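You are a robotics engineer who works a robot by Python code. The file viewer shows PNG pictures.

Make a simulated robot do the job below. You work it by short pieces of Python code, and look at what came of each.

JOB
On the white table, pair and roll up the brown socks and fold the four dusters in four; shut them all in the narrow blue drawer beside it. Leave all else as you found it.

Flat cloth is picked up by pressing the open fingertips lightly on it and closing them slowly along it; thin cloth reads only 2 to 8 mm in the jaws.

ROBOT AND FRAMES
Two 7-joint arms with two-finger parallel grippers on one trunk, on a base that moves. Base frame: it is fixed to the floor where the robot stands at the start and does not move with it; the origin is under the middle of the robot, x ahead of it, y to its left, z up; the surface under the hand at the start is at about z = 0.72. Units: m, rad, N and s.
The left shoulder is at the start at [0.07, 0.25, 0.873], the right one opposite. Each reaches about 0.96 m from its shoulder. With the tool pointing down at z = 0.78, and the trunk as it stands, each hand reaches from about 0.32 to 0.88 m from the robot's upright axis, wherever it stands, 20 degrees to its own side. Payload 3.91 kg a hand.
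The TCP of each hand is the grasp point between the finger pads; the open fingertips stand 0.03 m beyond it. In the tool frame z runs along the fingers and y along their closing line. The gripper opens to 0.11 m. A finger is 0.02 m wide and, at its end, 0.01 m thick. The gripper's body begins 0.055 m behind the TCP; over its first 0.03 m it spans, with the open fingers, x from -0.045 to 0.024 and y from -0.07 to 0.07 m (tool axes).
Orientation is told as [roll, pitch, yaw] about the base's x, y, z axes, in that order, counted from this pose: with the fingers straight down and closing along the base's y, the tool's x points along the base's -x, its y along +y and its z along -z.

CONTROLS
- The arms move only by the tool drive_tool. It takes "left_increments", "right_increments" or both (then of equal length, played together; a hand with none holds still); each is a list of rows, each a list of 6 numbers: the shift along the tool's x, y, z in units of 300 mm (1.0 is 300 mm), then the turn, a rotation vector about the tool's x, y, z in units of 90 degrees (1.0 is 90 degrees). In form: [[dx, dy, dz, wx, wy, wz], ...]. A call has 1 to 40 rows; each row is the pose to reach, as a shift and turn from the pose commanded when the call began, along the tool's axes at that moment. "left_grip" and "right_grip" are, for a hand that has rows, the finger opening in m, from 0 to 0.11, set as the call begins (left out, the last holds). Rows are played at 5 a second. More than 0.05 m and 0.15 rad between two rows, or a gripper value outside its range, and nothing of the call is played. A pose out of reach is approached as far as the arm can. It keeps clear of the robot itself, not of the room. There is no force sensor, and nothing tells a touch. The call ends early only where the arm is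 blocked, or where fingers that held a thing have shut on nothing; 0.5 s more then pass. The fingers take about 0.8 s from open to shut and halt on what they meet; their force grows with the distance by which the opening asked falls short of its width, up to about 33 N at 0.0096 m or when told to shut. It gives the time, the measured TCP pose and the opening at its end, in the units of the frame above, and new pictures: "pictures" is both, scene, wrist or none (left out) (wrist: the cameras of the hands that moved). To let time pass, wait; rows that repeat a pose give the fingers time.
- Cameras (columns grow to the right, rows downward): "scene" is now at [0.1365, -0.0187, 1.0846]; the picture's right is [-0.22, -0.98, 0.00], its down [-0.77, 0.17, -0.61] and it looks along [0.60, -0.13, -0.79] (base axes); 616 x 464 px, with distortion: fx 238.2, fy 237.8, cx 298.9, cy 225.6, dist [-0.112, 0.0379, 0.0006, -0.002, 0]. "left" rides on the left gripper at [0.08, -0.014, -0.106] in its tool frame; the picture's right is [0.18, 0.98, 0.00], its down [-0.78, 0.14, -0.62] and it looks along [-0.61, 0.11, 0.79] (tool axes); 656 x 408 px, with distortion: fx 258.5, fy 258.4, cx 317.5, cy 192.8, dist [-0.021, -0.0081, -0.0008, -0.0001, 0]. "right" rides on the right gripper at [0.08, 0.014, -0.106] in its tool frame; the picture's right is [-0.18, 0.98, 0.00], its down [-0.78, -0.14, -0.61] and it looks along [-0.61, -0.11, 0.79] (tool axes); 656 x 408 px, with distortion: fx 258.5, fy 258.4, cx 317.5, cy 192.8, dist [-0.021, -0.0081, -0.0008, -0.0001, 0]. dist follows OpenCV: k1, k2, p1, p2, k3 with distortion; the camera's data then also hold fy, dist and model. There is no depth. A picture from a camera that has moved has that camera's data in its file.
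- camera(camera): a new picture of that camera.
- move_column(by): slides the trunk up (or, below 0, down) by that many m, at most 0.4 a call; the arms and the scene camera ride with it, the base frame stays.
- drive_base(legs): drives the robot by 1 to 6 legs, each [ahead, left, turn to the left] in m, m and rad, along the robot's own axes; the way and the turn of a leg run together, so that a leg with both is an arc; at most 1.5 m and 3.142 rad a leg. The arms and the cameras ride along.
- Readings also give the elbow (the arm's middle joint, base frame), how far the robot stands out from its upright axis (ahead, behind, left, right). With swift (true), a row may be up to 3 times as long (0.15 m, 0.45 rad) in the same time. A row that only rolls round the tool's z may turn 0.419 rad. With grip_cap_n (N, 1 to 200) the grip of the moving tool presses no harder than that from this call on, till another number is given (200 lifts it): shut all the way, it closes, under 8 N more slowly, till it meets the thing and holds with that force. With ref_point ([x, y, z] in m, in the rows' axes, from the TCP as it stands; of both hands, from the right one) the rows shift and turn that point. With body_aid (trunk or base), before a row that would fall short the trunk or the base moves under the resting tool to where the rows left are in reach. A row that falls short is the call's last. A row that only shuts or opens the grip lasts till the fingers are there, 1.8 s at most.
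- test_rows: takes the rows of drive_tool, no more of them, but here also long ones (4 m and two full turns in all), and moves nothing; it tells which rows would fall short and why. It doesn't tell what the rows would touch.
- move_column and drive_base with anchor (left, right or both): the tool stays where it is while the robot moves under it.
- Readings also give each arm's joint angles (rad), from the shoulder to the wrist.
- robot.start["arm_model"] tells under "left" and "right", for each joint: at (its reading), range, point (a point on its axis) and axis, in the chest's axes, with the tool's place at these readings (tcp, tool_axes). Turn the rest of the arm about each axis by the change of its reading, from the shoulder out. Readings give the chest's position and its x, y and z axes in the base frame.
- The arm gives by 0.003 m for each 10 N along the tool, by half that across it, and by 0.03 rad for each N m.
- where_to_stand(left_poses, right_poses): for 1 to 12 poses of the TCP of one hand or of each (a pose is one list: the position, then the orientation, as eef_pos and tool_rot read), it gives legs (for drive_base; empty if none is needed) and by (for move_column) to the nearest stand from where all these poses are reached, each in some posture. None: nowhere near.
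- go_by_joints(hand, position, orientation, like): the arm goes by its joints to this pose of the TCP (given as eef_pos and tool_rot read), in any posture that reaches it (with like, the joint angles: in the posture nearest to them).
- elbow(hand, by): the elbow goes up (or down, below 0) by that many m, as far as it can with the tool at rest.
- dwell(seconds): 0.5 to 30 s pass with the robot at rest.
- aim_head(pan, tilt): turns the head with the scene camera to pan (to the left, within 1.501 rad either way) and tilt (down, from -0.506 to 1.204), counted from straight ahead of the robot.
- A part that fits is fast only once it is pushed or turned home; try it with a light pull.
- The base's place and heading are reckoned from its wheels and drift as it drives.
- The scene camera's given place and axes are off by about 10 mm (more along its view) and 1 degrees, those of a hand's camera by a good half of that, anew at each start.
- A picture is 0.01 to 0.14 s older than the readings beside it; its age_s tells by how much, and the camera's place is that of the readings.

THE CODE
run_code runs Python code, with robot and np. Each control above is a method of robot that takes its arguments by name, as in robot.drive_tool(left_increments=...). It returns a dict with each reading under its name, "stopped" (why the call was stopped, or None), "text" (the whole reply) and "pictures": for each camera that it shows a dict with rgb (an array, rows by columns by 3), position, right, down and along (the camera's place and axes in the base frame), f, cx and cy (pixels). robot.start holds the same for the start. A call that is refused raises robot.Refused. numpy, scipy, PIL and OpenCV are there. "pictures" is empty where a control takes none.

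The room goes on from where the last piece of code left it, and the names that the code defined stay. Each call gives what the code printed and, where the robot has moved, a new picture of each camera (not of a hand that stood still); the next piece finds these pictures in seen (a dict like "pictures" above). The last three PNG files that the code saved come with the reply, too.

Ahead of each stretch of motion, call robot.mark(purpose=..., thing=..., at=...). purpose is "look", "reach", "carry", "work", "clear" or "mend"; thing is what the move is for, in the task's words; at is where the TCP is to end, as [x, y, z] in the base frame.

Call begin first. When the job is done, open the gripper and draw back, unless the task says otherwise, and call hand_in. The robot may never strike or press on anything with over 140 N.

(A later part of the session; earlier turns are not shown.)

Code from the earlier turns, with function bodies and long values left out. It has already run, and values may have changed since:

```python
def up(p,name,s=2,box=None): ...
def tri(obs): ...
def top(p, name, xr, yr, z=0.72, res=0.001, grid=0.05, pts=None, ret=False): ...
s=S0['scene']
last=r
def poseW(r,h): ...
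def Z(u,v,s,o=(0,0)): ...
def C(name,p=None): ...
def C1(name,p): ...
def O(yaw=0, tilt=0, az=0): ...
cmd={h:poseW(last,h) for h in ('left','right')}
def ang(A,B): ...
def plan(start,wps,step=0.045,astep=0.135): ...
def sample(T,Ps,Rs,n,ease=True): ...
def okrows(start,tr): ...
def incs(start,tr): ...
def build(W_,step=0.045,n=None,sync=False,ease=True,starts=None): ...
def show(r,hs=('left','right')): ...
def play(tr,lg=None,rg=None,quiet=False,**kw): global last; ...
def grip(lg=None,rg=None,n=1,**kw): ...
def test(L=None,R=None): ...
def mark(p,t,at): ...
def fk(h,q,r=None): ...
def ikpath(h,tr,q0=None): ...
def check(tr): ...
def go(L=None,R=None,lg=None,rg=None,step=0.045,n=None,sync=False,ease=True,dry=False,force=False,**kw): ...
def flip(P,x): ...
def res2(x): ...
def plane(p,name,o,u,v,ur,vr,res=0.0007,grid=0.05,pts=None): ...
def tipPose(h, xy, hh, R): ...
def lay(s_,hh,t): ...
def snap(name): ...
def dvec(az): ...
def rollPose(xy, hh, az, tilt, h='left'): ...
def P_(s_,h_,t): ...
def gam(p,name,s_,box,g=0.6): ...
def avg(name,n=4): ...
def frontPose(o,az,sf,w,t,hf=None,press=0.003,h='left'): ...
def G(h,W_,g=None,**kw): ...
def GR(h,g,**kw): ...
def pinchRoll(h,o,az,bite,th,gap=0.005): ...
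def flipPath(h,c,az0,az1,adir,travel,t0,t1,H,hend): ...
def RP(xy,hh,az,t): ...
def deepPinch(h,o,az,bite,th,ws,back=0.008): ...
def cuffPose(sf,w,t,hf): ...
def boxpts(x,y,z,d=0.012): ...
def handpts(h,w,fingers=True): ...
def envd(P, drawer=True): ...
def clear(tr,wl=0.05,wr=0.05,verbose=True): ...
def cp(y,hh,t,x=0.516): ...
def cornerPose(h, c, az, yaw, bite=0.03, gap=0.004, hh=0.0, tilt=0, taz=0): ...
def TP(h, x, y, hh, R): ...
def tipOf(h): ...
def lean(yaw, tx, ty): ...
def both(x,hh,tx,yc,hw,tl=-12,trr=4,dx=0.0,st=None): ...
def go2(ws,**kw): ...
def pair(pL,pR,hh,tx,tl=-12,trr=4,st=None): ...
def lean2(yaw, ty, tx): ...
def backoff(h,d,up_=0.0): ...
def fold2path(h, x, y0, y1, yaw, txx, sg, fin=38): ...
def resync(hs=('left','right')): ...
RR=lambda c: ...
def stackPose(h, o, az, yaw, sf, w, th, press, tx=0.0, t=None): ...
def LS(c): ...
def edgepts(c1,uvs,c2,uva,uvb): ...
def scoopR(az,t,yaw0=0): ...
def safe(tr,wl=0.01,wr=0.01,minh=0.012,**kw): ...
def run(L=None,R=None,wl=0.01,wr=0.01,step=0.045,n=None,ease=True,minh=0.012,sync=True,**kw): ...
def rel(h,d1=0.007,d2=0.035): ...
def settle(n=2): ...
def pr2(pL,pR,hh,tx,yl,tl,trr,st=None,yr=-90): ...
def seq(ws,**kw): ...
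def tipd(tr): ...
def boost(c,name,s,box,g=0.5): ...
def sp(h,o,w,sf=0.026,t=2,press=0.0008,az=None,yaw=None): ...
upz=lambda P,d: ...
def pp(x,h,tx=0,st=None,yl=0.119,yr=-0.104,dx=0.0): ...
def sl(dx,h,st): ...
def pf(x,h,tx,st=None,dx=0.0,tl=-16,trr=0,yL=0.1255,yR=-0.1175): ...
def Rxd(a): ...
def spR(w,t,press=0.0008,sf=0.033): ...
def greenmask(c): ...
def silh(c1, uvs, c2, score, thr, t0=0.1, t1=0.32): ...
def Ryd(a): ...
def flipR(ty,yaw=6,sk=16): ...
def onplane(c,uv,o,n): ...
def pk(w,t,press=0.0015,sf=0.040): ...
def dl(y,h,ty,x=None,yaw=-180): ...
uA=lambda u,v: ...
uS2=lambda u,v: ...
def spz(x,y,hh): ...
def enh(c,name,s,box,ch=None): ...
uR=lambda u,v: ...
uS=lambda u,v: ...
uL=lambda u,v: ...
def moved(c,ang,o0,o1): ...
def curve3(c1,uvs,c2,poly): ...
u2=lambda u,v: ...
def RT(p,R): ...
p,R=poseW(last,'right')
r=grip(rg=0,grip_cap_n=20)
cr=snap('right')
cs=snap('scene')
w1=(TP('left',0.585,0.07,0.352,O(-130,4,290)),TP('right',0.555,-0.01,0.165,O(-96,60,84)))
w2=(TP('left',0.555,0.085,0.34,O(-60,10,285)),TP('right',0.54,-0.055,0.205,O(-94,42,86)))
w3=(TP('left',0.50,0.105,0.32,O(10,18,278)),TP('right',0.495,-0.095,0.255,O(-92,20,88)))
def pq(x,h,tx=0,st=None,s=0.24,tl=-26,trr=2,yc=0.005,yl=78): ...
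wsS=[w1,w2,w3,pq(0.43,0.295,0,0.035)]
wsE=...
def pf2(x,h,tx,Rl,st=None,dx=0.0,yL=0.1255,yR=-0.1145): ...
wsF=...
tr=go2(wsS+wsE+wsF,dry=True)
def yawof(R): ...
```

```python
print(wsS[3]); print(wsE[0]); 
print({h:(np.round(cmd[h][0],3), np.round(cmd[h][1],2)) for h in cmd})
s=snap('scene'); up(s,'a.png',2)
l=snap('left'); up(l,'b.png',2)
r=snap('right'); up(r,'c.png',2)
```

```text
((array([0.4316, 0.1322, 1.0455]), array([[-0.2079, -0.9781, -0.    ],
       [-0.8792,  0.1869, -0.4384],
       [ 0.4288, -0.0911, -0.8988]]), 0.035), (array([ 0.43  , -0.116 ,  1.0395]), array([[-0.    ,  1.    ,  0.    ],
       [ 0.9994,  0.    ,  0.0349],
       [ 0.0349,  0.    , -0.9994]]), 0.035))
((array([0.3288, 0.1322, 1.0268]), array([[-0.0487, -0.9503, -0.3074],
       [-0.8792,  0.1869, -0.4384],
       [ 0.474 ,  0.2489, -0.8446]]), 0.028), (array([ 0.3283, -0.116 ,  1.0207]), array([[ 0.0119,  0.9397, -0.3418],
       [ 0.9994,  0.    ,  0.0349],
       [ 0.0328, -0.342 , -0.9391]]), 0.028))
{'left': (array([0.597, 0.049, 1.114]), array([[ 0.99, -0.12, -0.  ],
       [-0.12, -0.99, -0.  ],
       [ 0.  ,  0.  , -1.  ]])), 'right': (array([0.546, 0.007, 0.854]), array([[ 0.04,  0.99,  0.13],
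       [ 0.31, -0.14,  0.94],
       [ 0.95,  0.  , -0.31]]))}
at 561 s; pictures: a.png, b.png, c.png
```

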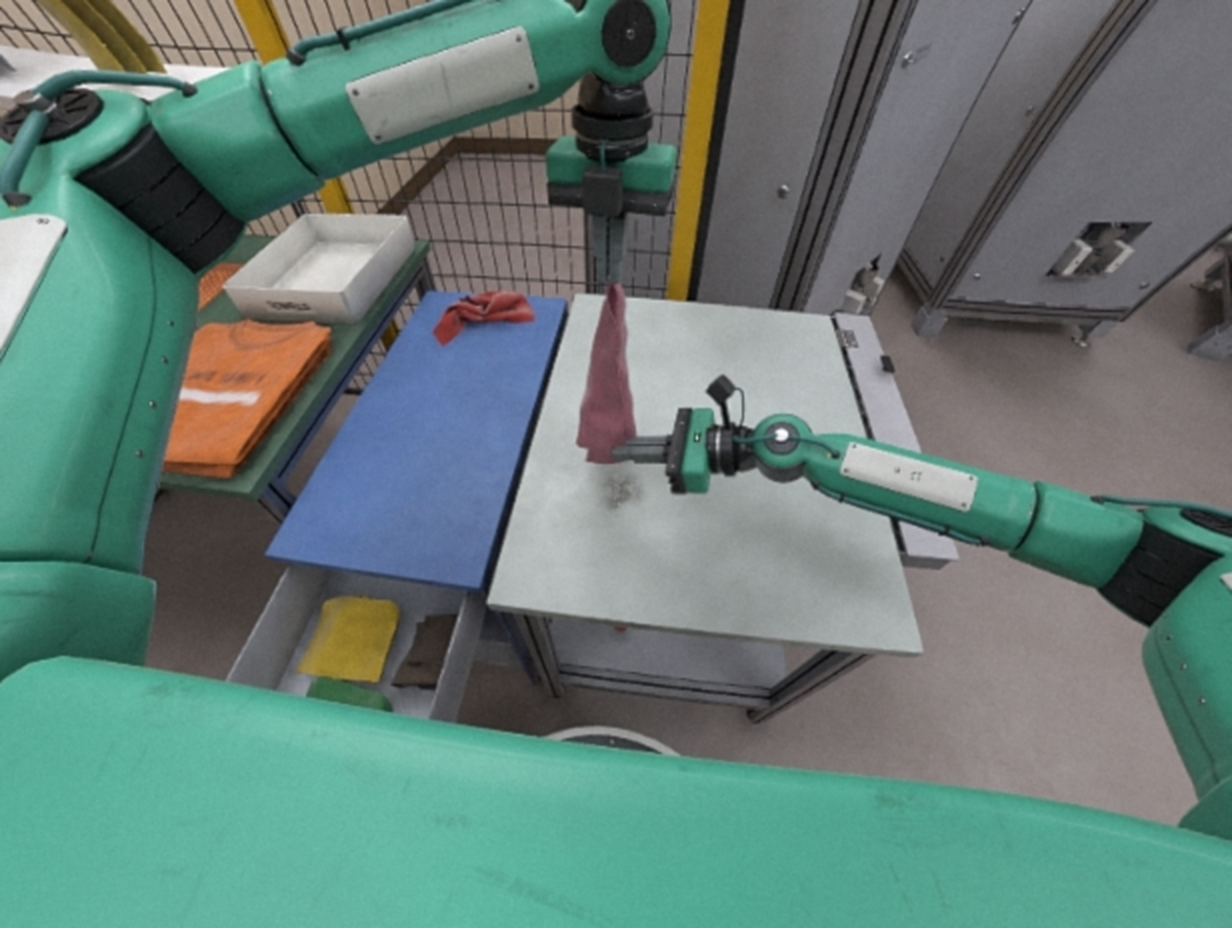

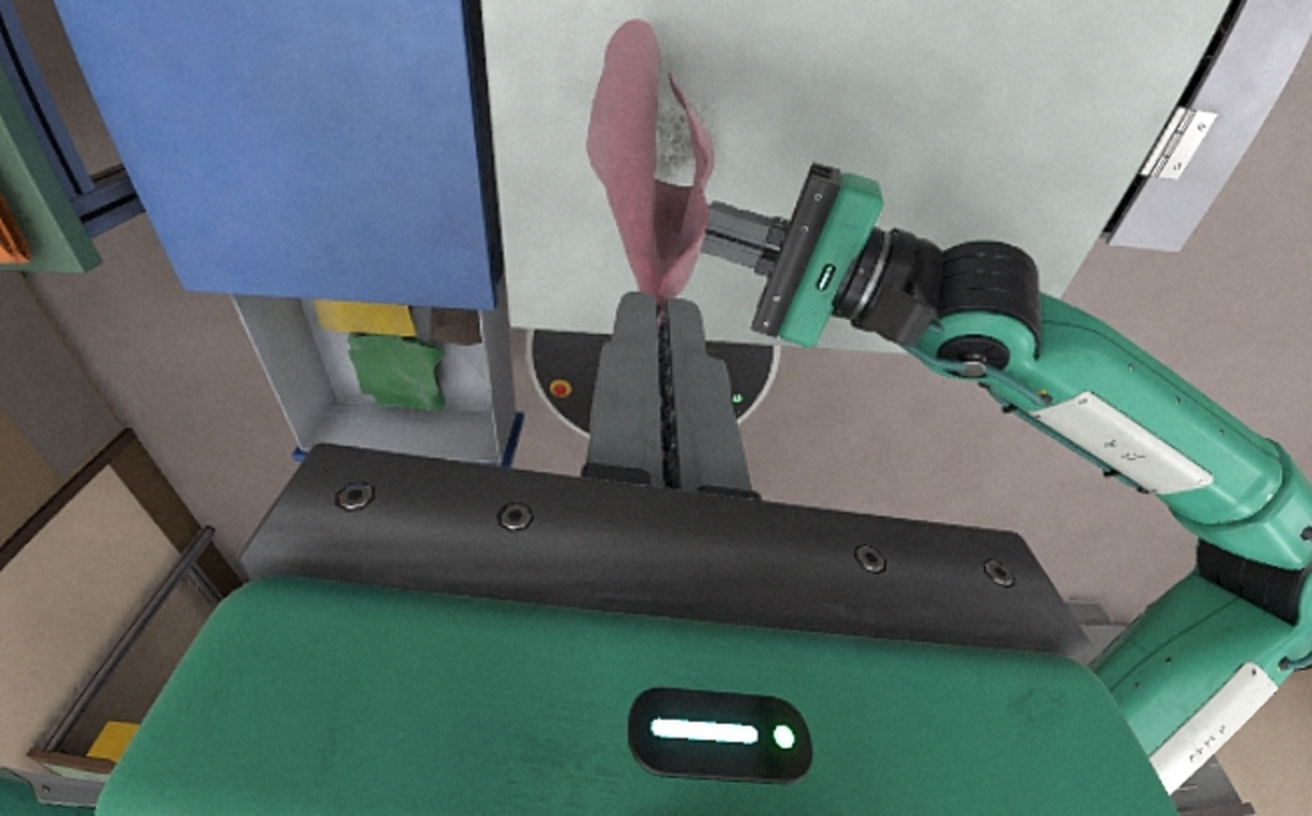

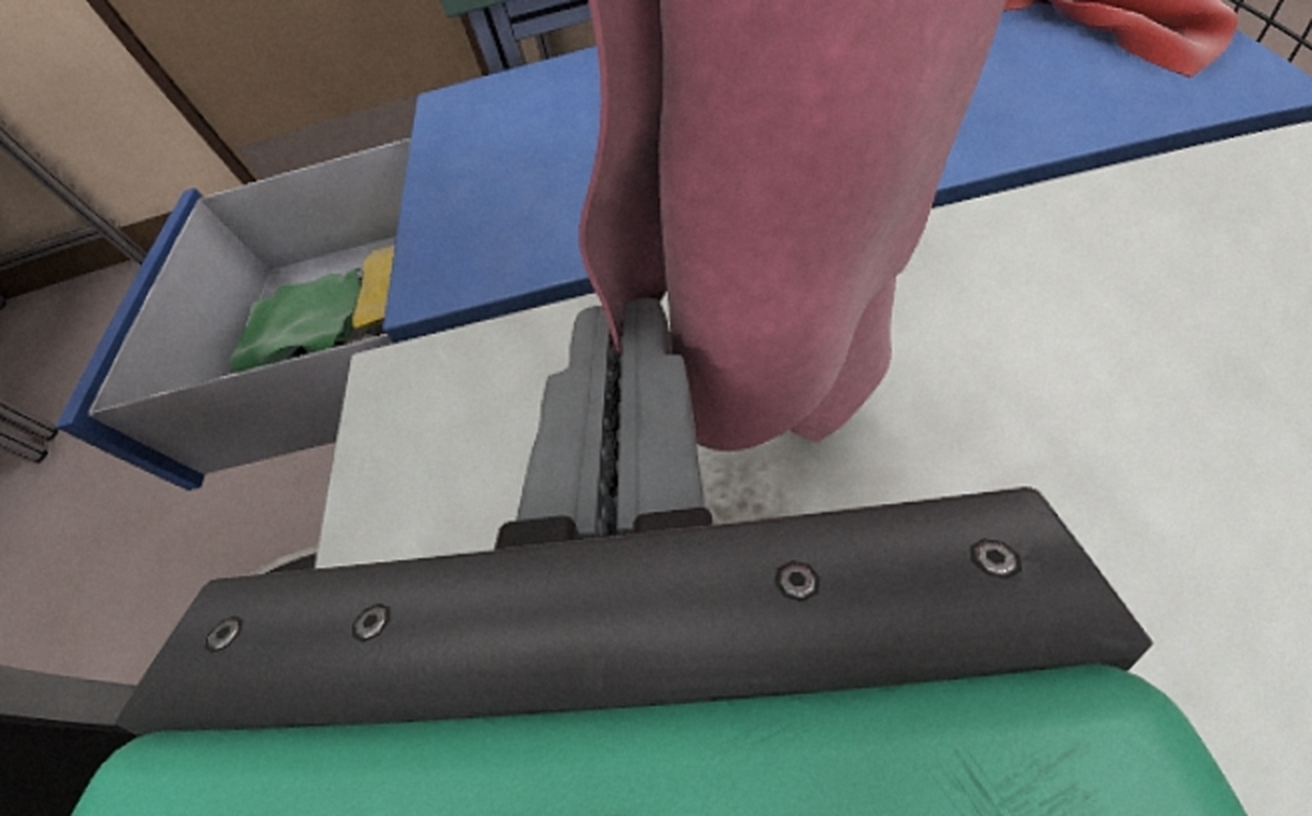

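```python
mark('work','pink duster: spread it by two corners',(0.43,0.13,1.045))
seq(wsS[:2])
print(last['text'][:600] if isinstance(last,dict) and 'text' in last else last)
s=snap('scene'); up(s,'a.png',2)
l=snap('left'); up(l,'b.png',2)
r=snap('right'); up(r,'c.png',2)
```

```text
hands 0.116 @ 17 | body-env L,R [0.424 0.114] [17  0] | all-env L,R [0.345 0.114] [17  0] n 18
left p [0.5535 0.0825 1.0932] err [-1.8 -1.5  0.2] [ 0.002  0.001 -0.002] w 0.0019 q [1.871, 0.592, -1.581, 1.812, 1.861, -1.491, 0.182] elb [0.4  0.45 1.24]
right p [ 0.5378 -0.075   0.9433] err [-0.8  0.1  1.5] [ 0.003 -0.004 -0.005] w 0.0019 q [1.766, 0.778, -1.967, 1.976, -1.159, 0.604, -0.574] elb [ 0.36 -0.52  1.19]
t 565.2 stopped None chest z 1.142
clock: 565.2
left_eef_pos: [0.7626, -0.3179, 1.0932]
left_tool_rot: [-0.045, -0.166, -0.806]
left_gripper_width: 0.0019
left_joint angles: [1.871, 0.592, -1.581, 1.812, 1.861, -1.491, 0.182]
left_elbow: [0.5241, 0.0072, 1.243]
right_eef_pos: [0.7847, -0.4746, 0.9433]
right_tool_rot: [0.005, 0.736, -1.403]
right_gripper_width: 0.0019
right_joint angles: [1.766, 0.778, -1.967, 1.976, -1.159, 0.604, -0.574]
right_elbow: [0.722, -0.9481, 1.192]
left joints allow a turn about the tool's z of: [3.142, -3.316]
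right joints allow a turn about the tool's z of: [4.538, -2.443]
trunk travel left (down, u
at 566 s; pictures: scene, right, left, a.png, b.png, c.png
```

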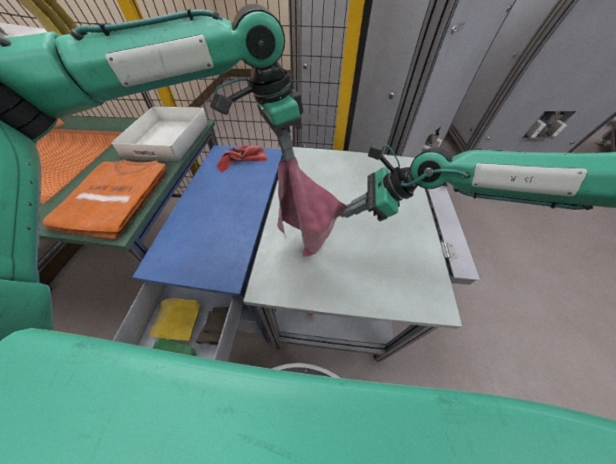

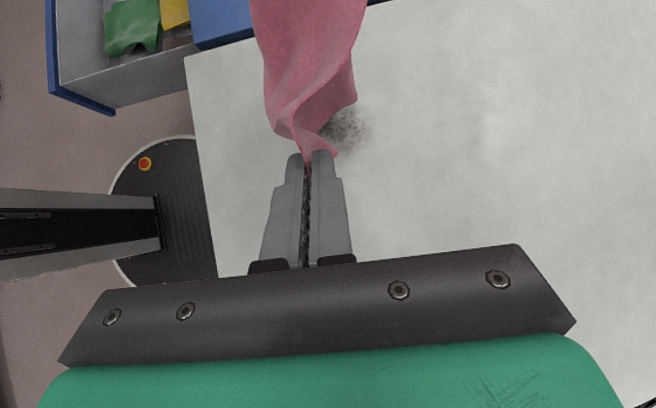

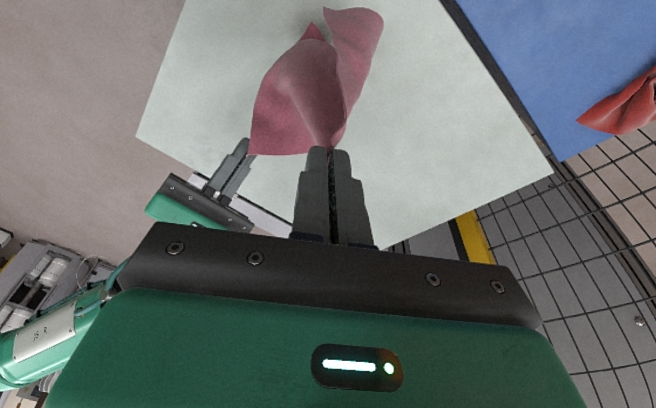

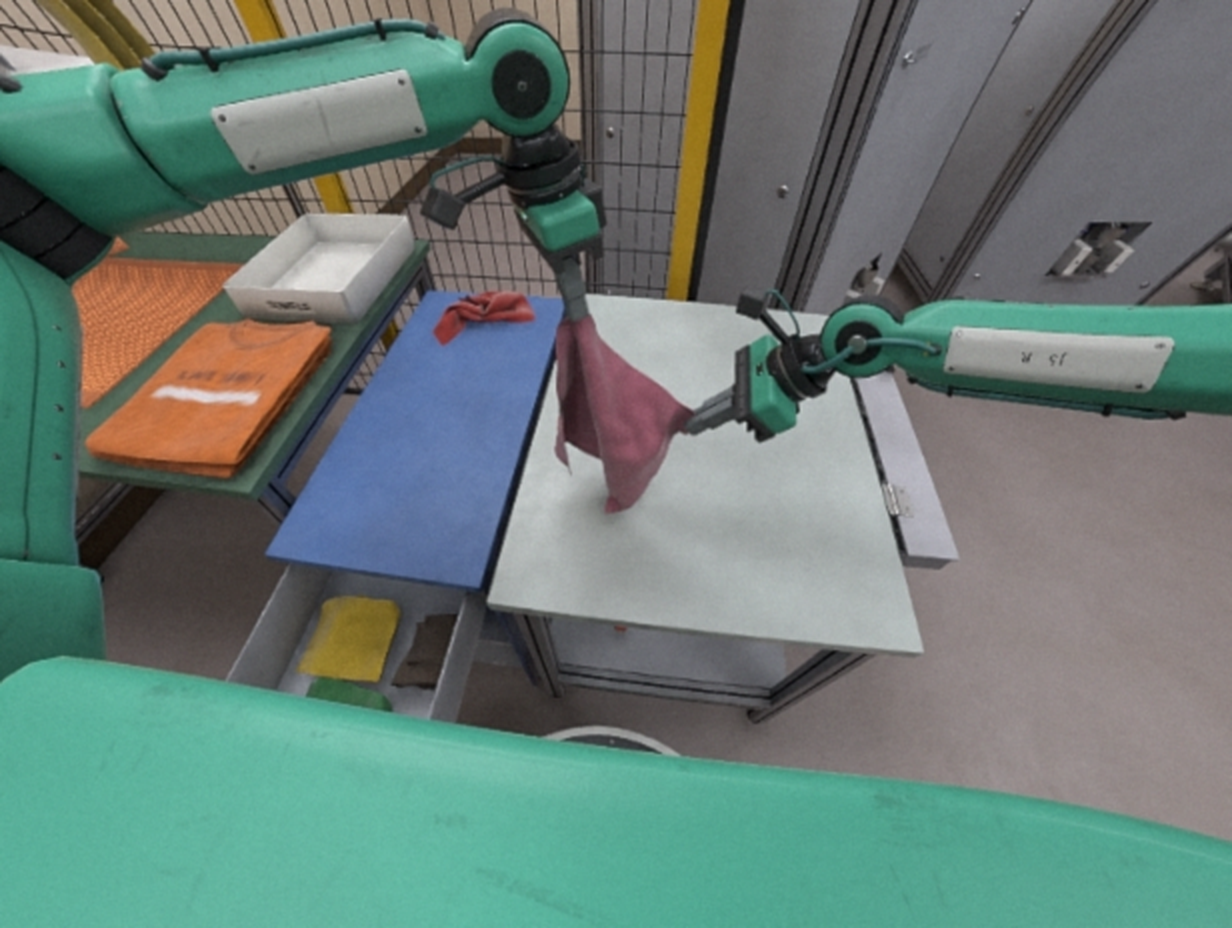

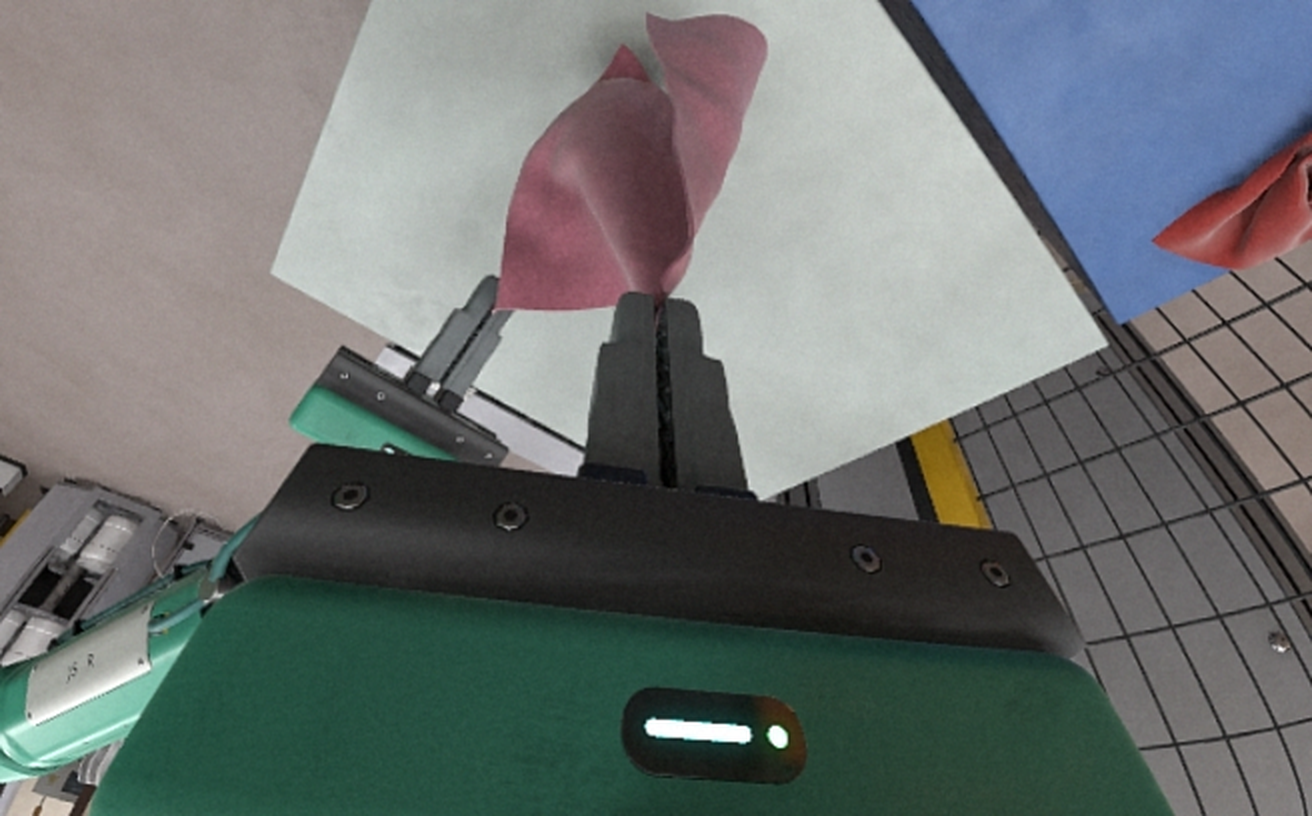

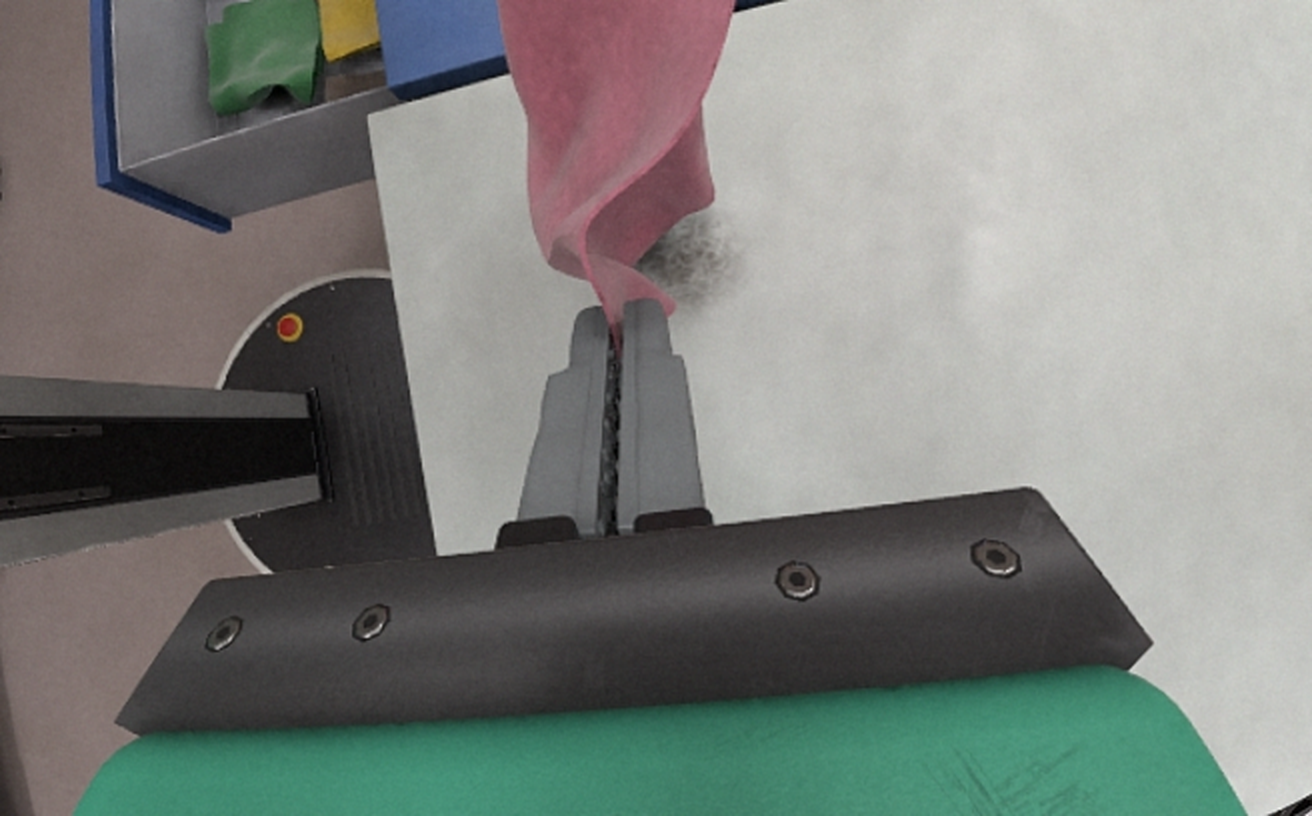

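```python
seq(wsS[2:3])
s=snap('scene'); up(s,'a.png',3,box=(200,100,420,320))
```

```text
hands 0.099 @ 5 | body-env L,R [0.386 0.239] [10  0] | all-env L,R [0.322 0.199] [10  0] n 11
left p [0.4984 0.1069 1.0728] err [-1.9 -1.3  0.8] [ 0.003  0.002 -0.002] w 0.0019 q [1.916, 0.766, -1.667, 2.039, 1.911, -1.281, 1.428] elb [0.36 0.51 1.24]
right p [ 0.4933 -0.105   1.    ] err [-1.4  0.3  2.3] [ 0.002 -0.009  0.003] w 0.0019 q [2.066, 0.712, -2.054, 2.084, -1.196, 0.937, -0.349] elb [ 0.35 -0.5   1.28]
t 568.0 stopped None chest z 1.1421
at 569 s; pictures: scene, right, left, a.png
```

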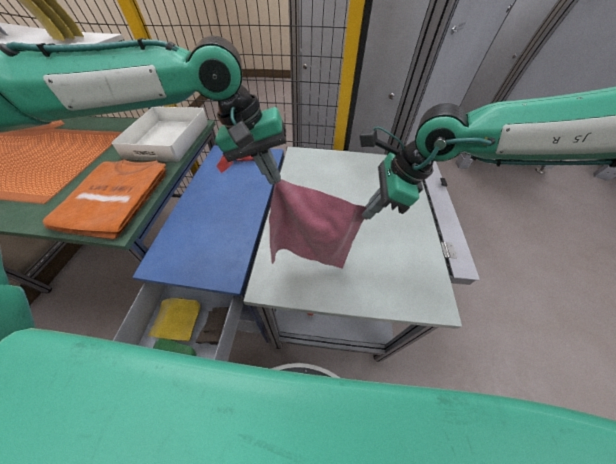

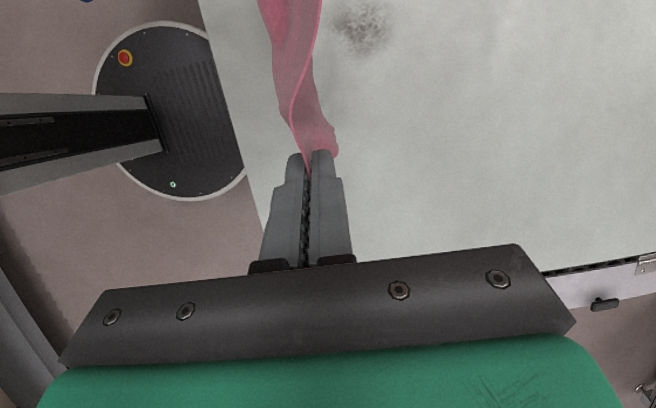

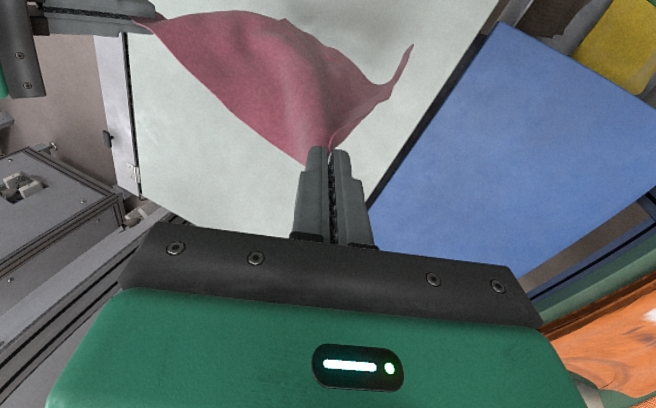

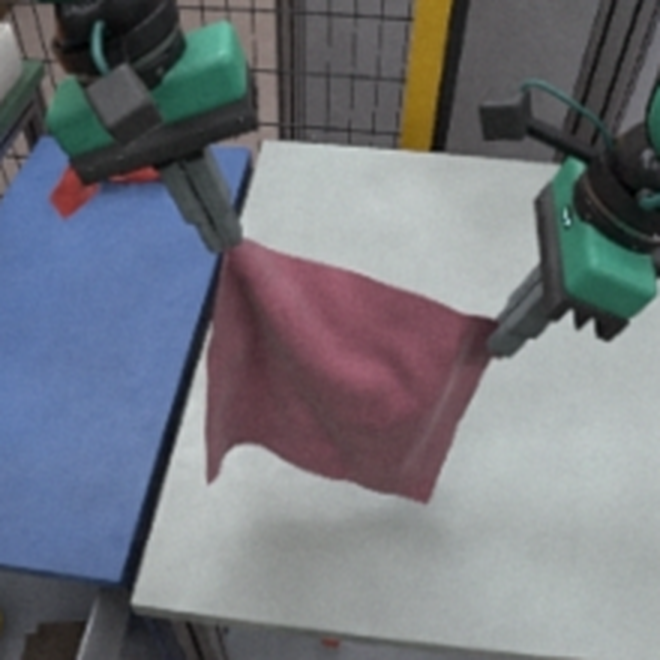

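```python
l=avg('left',6); 
from PIL import Image
up(l,'b.png',7,box=(270,90,400,210))
s=avg('scene',6); up(s,'a.png',10,box=(245,150,320,225))
r=avg('right',4); up(r,'c.png',2)
```

```text
at 570 s; pictures: b.png, a.png, c.png
```

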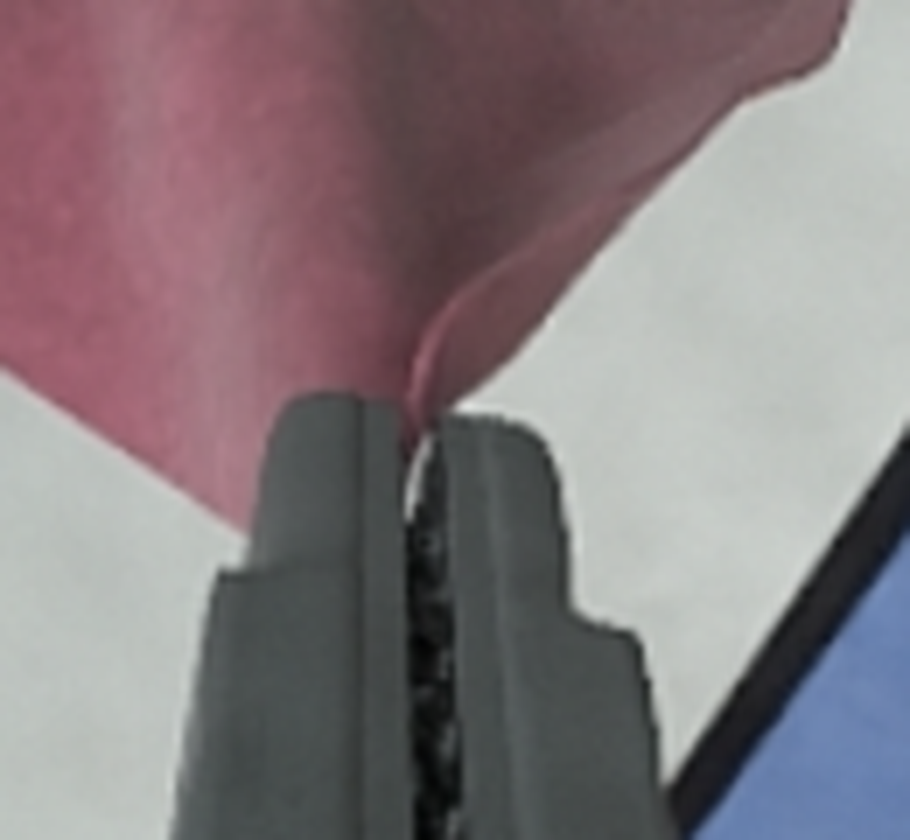

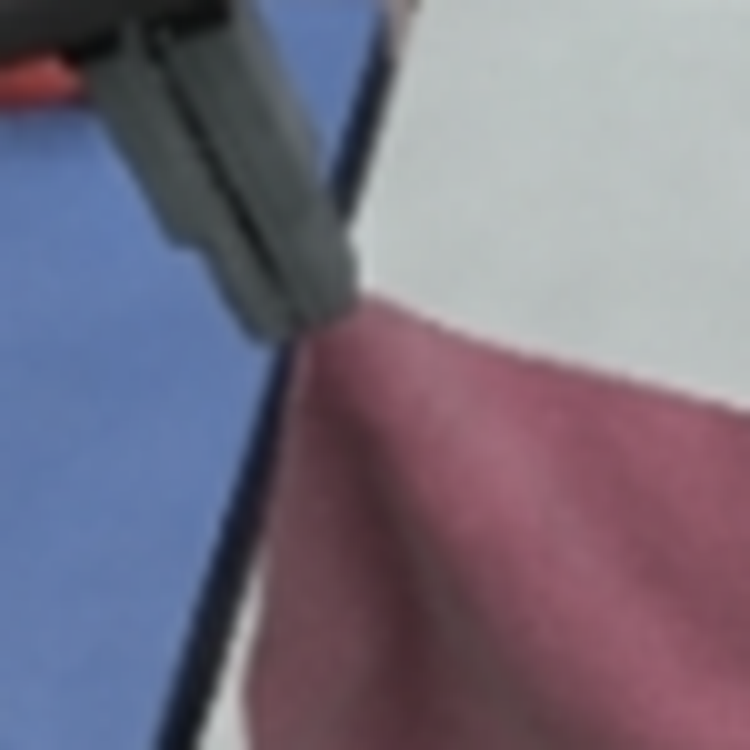

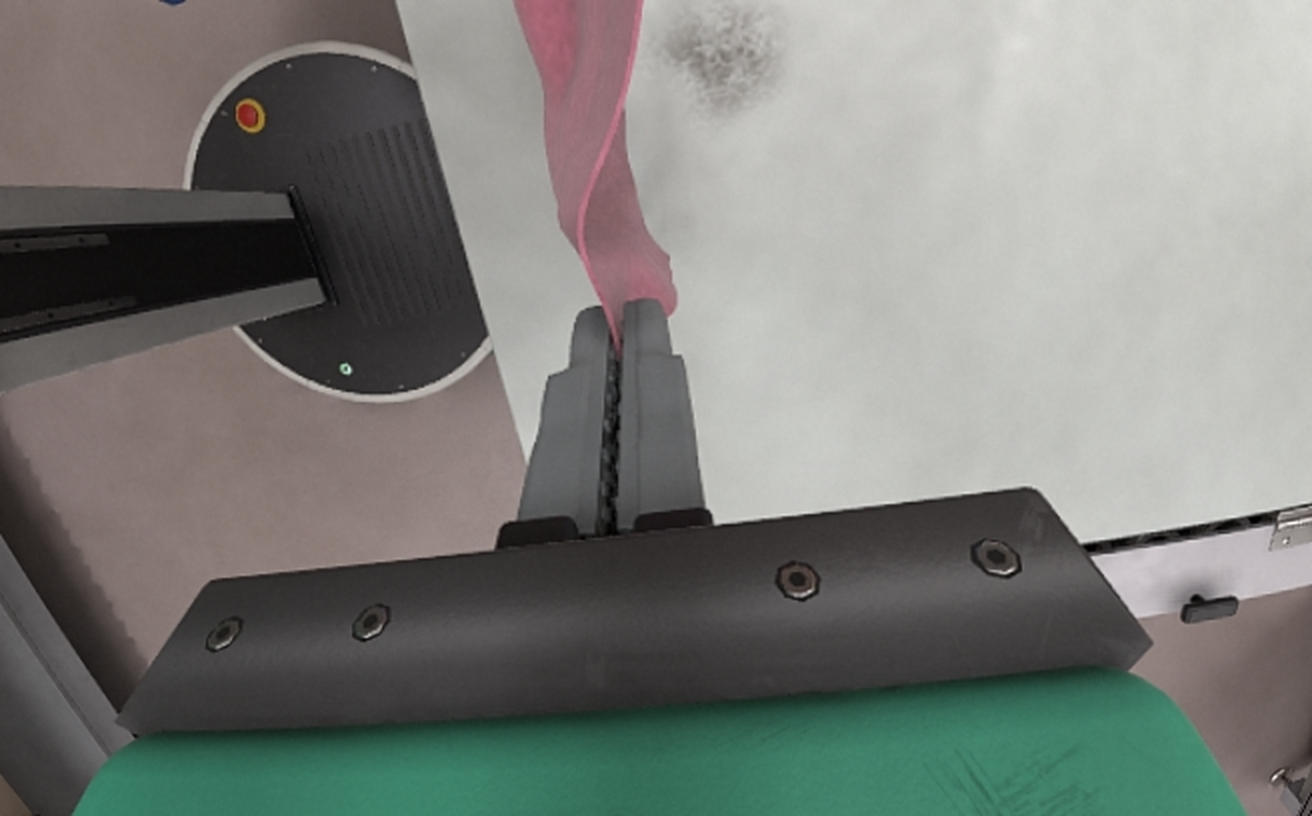

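```python
def show(ws,name=''):
    for w in ws:
        print(name,[ (np.round(P[0]+0.03*P[1][:,2],4).tolist(), np.round(P[1][:,2],2).tolist(), round(yawof(P[1])), P[2] if len(P)>2 else None) for P in w])
show(wsS[3:],'S'); show(wsE,'E'); show(wsF,'F')
show([pq(0.43,0.295,0,0.035,yl=-90), pq(0.318,0.278,20,0.028,yl=-90)],'new')
print(np.round(lean(-90,20,-26),3)); print(np.round(O(-90,0,0),2))
import dis
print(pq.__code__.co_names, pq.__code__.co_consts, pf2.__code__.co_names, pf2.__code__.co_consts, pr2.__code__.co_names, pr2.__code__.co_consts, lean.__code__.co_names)
```

```text
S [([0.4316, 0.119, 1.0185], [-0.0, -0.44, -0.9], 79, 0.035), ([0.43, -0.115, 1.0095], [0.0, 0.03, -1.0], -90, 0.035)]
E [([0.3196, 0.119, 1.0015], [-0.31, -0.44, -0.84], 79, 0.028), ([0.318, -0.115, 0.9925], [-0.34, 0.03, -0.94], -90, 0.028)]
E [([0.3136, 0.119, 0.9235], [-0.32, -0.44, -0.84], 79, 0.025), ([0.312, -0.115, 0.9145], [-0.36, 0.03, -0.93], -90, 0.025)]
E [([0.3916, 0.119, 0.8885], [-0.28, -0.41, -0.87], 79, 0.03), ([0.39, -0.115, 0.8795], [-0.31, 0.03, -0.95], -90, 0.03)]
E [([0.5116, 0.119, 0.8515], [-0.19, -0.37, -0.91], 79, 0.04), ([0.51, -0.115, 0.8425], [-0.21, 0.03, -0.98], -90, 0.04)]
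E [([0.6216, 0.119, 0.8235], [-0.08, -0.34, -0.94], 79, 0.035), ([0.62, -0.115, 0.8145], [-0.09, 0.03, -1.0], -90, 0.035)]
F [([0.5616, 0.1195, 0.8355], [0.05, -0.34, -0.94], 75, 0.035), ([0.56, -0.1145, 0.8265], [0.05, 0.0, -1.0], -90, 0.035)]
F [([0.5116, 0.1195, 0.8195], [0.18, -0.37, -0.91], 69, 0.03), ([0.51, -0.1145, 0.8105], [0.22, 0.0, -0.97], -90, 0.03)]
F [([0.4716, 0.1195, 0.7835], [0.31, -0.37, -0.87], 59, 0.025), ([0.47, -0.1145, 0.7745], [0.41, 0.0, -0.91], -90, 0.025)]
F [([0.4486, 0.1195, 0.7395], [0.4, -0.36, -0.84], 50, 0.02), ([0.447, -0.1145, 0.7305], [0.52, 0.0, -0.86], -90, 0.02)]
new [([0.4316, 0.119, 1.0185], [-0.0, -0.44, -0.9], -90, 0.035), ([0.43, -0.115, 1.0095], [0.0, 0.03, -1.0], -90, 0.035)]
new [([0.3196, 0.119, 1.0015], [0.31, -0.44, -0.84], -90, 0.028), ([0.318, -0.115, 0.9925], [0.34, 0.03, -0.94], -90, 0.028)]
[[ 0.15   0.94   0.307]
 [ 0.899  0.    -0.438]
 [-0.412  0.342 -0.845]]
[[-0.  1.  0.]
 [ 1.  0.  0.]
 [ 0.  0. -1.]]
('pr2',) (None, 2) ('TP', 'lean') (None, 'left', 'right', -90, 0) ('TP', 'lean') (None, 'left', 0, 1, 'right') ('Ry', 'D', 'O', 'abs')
at 570 s; pictures: none, as the robot has not moved
```

```python
wsS2=[pq(0.43,0.295,0,0.035,yl=-90)]
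wsE=[pq(0.318,0.278,-20,0.028,yl=-90),pq(0.312,0.20,-21,0.025,yl=-90),pq(0.39,0.165,-18,0.03,tl=-24,yl=-90),pq(0.51,0.128,-12,0.04,tl=-22,yl=-90),pq(0.62,0.10,-5,0.035,tl=-20,yl=-90)]
tr=go2(wsS2+wsE,dry=True)
print(clear(tr,0.01,0.01))
mark('mend','pink duster: spread it, turning the left hand back flat',(0.43,0.13,1.045))
seq(wsS2)
s=avg('scene',3); up(s,'a.png',4,box=(220,140,440,330))
l=avg('left',3); up(l,'b.png',2)
```

```text
30 every row is in reach
hands 0.098 @ 5 | body-env L,R [0.173 0.175] [29 29] | all-env L,R [0.103 0.097] [29 29] n 30
[[0.1024 0.3856 0.3196 0.3218 0.2512]
 [0.1046 0.382  0.3243 0.3196 0.2545]
 [0.103  0.3788 0.3297 0.3173 0.2585]
 [0.0998 0.3759 0.3353 0.3153 0.2627]
 [0.0981 0.3736 0.3411 0.3134 0.2671]
 [0.0979 0.3718 0.3468 0.3117 0.2716]
 [0.0994 0.3704 0.3524 0.3101 0.2759]
 [0.103  0.3694 0.3577 0.3084 0.28  ]
 [0.109  0.3689 0.3626 0.3068 0.2837]
 [0.1166 0.3686 0.3671 0.3051 0.287 ]
 [0.1254 0.3684 0.3709 0.3034 0.2897]
 [0.133  0.3684 0.3739 0.3014 0.2917]
 [0.1368 0.3684 0.3761 0.2993 0.2929]
 [0.1374 0.3636 0.3732 0.2959 0.2921]
 [0.1375 0.353  0.363  0.291  0.2876]
 [0.1374 0.341  0.3499 0.2852 0.2809]
 [0.1373 0.3268 0.3344 0.2789 0.2738]
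 [0.1373 0.3093 0.3168 0.2638 0.2586]
 [0.1373 0.2793 0.2867 0.2346 0.2295]
 [0.1373 0.2504 0.2577 0.2066 0.2015]
 [0.1366 0.2353 0.2423 0.1894 0.1842]
 [0.1354 0.2255 0.2319 0.1759 0.1705]
 [0.1341 0.2164 0.2222 0.1648 0.1594]
 [0.133  0.2072 0.2125 0.1527 0.1472]
 [0.1319 0.1982 0.203  0.1407 0.1351]
 [0.1308 0.1902 0.1945 0.1298 0.1242]
 [0.1298 0.1841 0.188  0.1207 0.1149]
 [0.1288 0.1791 0.1824 0.1126 0.1068]
 [0.1278 0.1745 0.1774 0.1054 0.0995]
 [0.1275 0.1728 0.1755 0.1027 0.0968]]
hands 0.095 @ 5 | body-env L,R [0.367 0.32 ] [9 0] | all-env L,R [0.298 0.251] [13  0] n 14
Traceback (most recent call last):
  File "code116", line 9, in run
    return safe(build(W_,step,n,sync and len(W_)==2 and len(L)==len(R),ease),wl,wr,minh,**kw)
  File "code116", line 6, in safe
    return play(tr,**kw)
  File "code9", line 75, in play
    if not quiet: show(r,list(tr))
                  ~~~~^^^^^^^^^^^^
  File "code233", line 4, in show
    print(name,[ (np.round(P[0]+0.03*P[1][:,2],4).tolist(), np.round(P[1][:,2],2).tolist(), round(yawof(P[1])), P[2] if len(P)>2 else None) for P in w])
                                     ~^^^
IndexError: string index out of range
at 573 s; pictures: scene, right, left
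```

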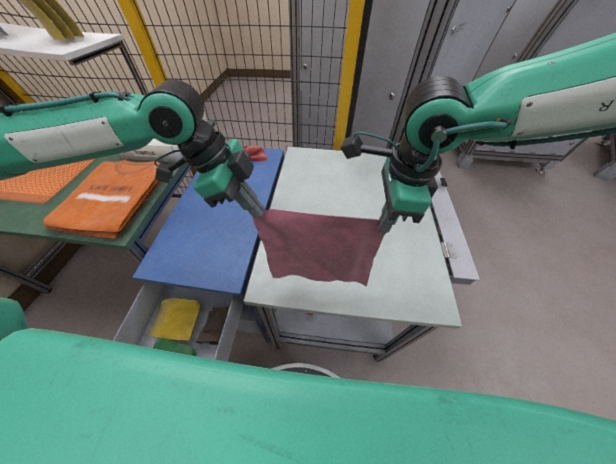

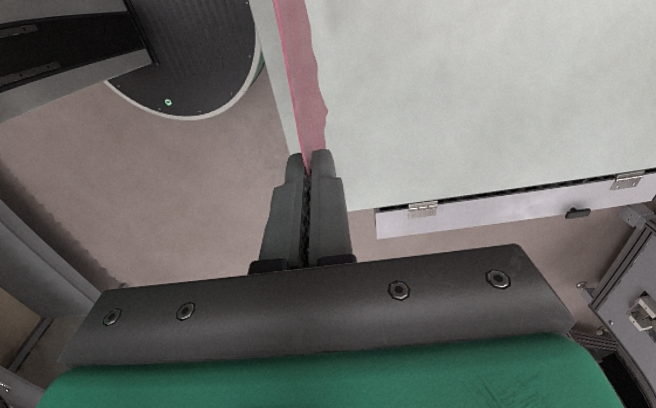

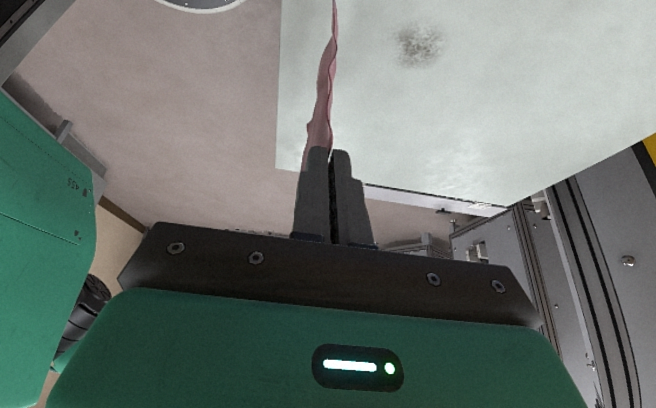

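```python
showws=show
import dis,io
b=io.StringIO(); dis.dis(play,file=b); t=b.getvalue().splitlines()
print('\n'.join(t[-70:]))
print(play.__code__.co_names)
from scipy.spatial.transform import Rotation as _Rot
def show(r,hs=('left','right')):
    for h in hs:
        p,R=poseW(r,h)
        print(h,'p',np.round(p,4),'err',np.round((p-cmd[h][0])*1000,1),np.round(_Rot.from_matrix(R@cmd[h][1].T).as_rotvec(),3),'w',r[h+'_gripper_width'],'q',r.get(h+'_joint angles'))
    print('t',r.get('clock'),'stopped',r['stopped'])
print([k for k in last if k!='text'])
show(last)
```

```text
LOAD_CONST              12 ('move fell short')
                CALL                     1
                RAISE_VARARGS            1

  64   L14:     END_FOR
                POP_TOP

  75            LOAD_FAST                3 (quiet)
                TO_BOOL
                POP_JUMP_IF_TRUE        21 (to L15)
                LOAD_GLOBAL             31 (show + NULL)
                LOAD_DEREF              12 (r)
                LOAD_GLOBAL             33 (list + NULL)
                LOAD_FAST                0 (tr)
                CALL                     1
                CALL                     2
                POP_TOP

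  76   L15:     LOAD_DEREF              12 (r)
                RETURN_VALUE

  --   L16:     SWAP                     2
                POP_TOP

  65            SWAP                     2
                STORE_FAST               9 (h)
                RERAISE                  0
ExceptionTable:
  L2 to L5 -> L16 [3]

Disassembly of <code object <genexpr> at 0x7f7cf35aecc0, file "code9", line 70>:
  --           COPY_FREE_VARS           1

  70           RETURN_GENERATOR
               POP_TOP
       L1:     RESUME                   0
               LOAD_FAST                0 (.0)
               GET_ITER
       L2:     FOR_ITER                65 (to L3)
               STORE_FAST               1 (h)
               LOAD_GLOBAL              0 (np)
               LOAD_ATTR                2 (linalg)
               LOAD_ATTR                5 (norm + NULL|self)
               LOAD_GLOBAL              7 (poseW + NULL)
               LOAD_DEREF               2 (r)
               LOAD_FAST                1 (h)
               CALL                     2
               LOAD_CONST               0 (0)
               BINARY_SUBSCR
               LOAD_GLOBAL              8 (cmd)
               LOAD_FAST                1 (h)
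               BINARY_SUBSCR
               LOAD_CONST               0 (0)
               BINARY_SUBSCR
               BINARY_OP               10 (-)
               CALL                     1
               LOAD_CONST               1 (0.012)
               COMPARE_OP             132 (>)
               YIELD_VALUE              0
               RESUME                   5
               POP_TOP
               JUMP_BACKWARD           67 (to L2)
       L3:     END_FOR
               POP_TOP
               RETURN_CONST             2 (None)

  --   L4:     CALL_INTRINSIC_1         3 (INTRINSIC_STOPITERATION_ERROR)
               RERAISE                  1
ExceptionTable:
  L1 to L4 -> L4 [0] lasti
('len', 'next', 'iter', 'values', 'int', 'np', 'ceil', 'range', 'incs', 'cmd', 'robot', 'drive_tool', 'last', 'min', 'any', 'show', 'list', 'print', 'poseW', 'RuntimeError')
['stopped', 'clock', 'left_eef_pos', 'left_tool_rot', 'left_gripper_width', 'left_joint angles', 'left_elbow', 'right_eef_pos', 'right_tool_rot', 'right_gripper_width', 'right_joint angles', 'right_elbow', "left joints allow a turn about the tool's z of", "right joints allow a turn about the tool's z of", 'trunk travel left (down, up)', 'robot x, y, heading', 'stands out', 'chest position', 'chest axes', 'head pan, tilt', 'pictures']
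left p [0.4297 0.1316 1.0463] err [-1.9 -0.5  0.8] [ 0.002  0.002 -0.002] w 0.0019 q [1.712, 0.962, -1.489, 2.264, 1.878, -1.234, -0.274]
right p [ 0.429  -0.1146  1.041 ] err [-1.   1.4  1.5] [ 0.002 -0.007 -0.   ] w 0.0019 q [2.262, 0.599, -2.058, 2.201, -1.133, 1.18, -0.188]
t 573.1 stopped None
at 573 s; pictures: none, as the robot has not moved
```

```python
mark('work','pink duster: lay its lower half on the table',(0.62,0.0,0.845))
seq(wsE)
s=avg('scene',4); up(s,'a.png',5,box=(240,180,410,330))
top(s,'b.png',(0.34,0.70),(-0.2,0.2),z=0.716,res=0.0005)
```

```text
hands 0.127 @ 16 | body-env L,R [0.173 0.175] [16 16] | all-env L,R [0.103 0.097] [16 16] n 17
left p [0.6228 0.1287 0.8523] err [-1.3 -0.5  0.7] [ 0.004 -0.002 -0.005] w 0.0019 q [1.454, 0.644, -1.677, 1.562, 1.768, -1.175, -0.714]
right p [ 0.6225 -0.1158  0.8472] err [-0.1  0.3  2.8] [ 0.005 -0.003  0.002] w 0.0019 q [1.789, 0.393, -2.176, 1.524, -1.215, 1.084, -0.614]
t 577.8 stopped None
at 578 s; pictures: scene, right, left, a.png, b.png
```

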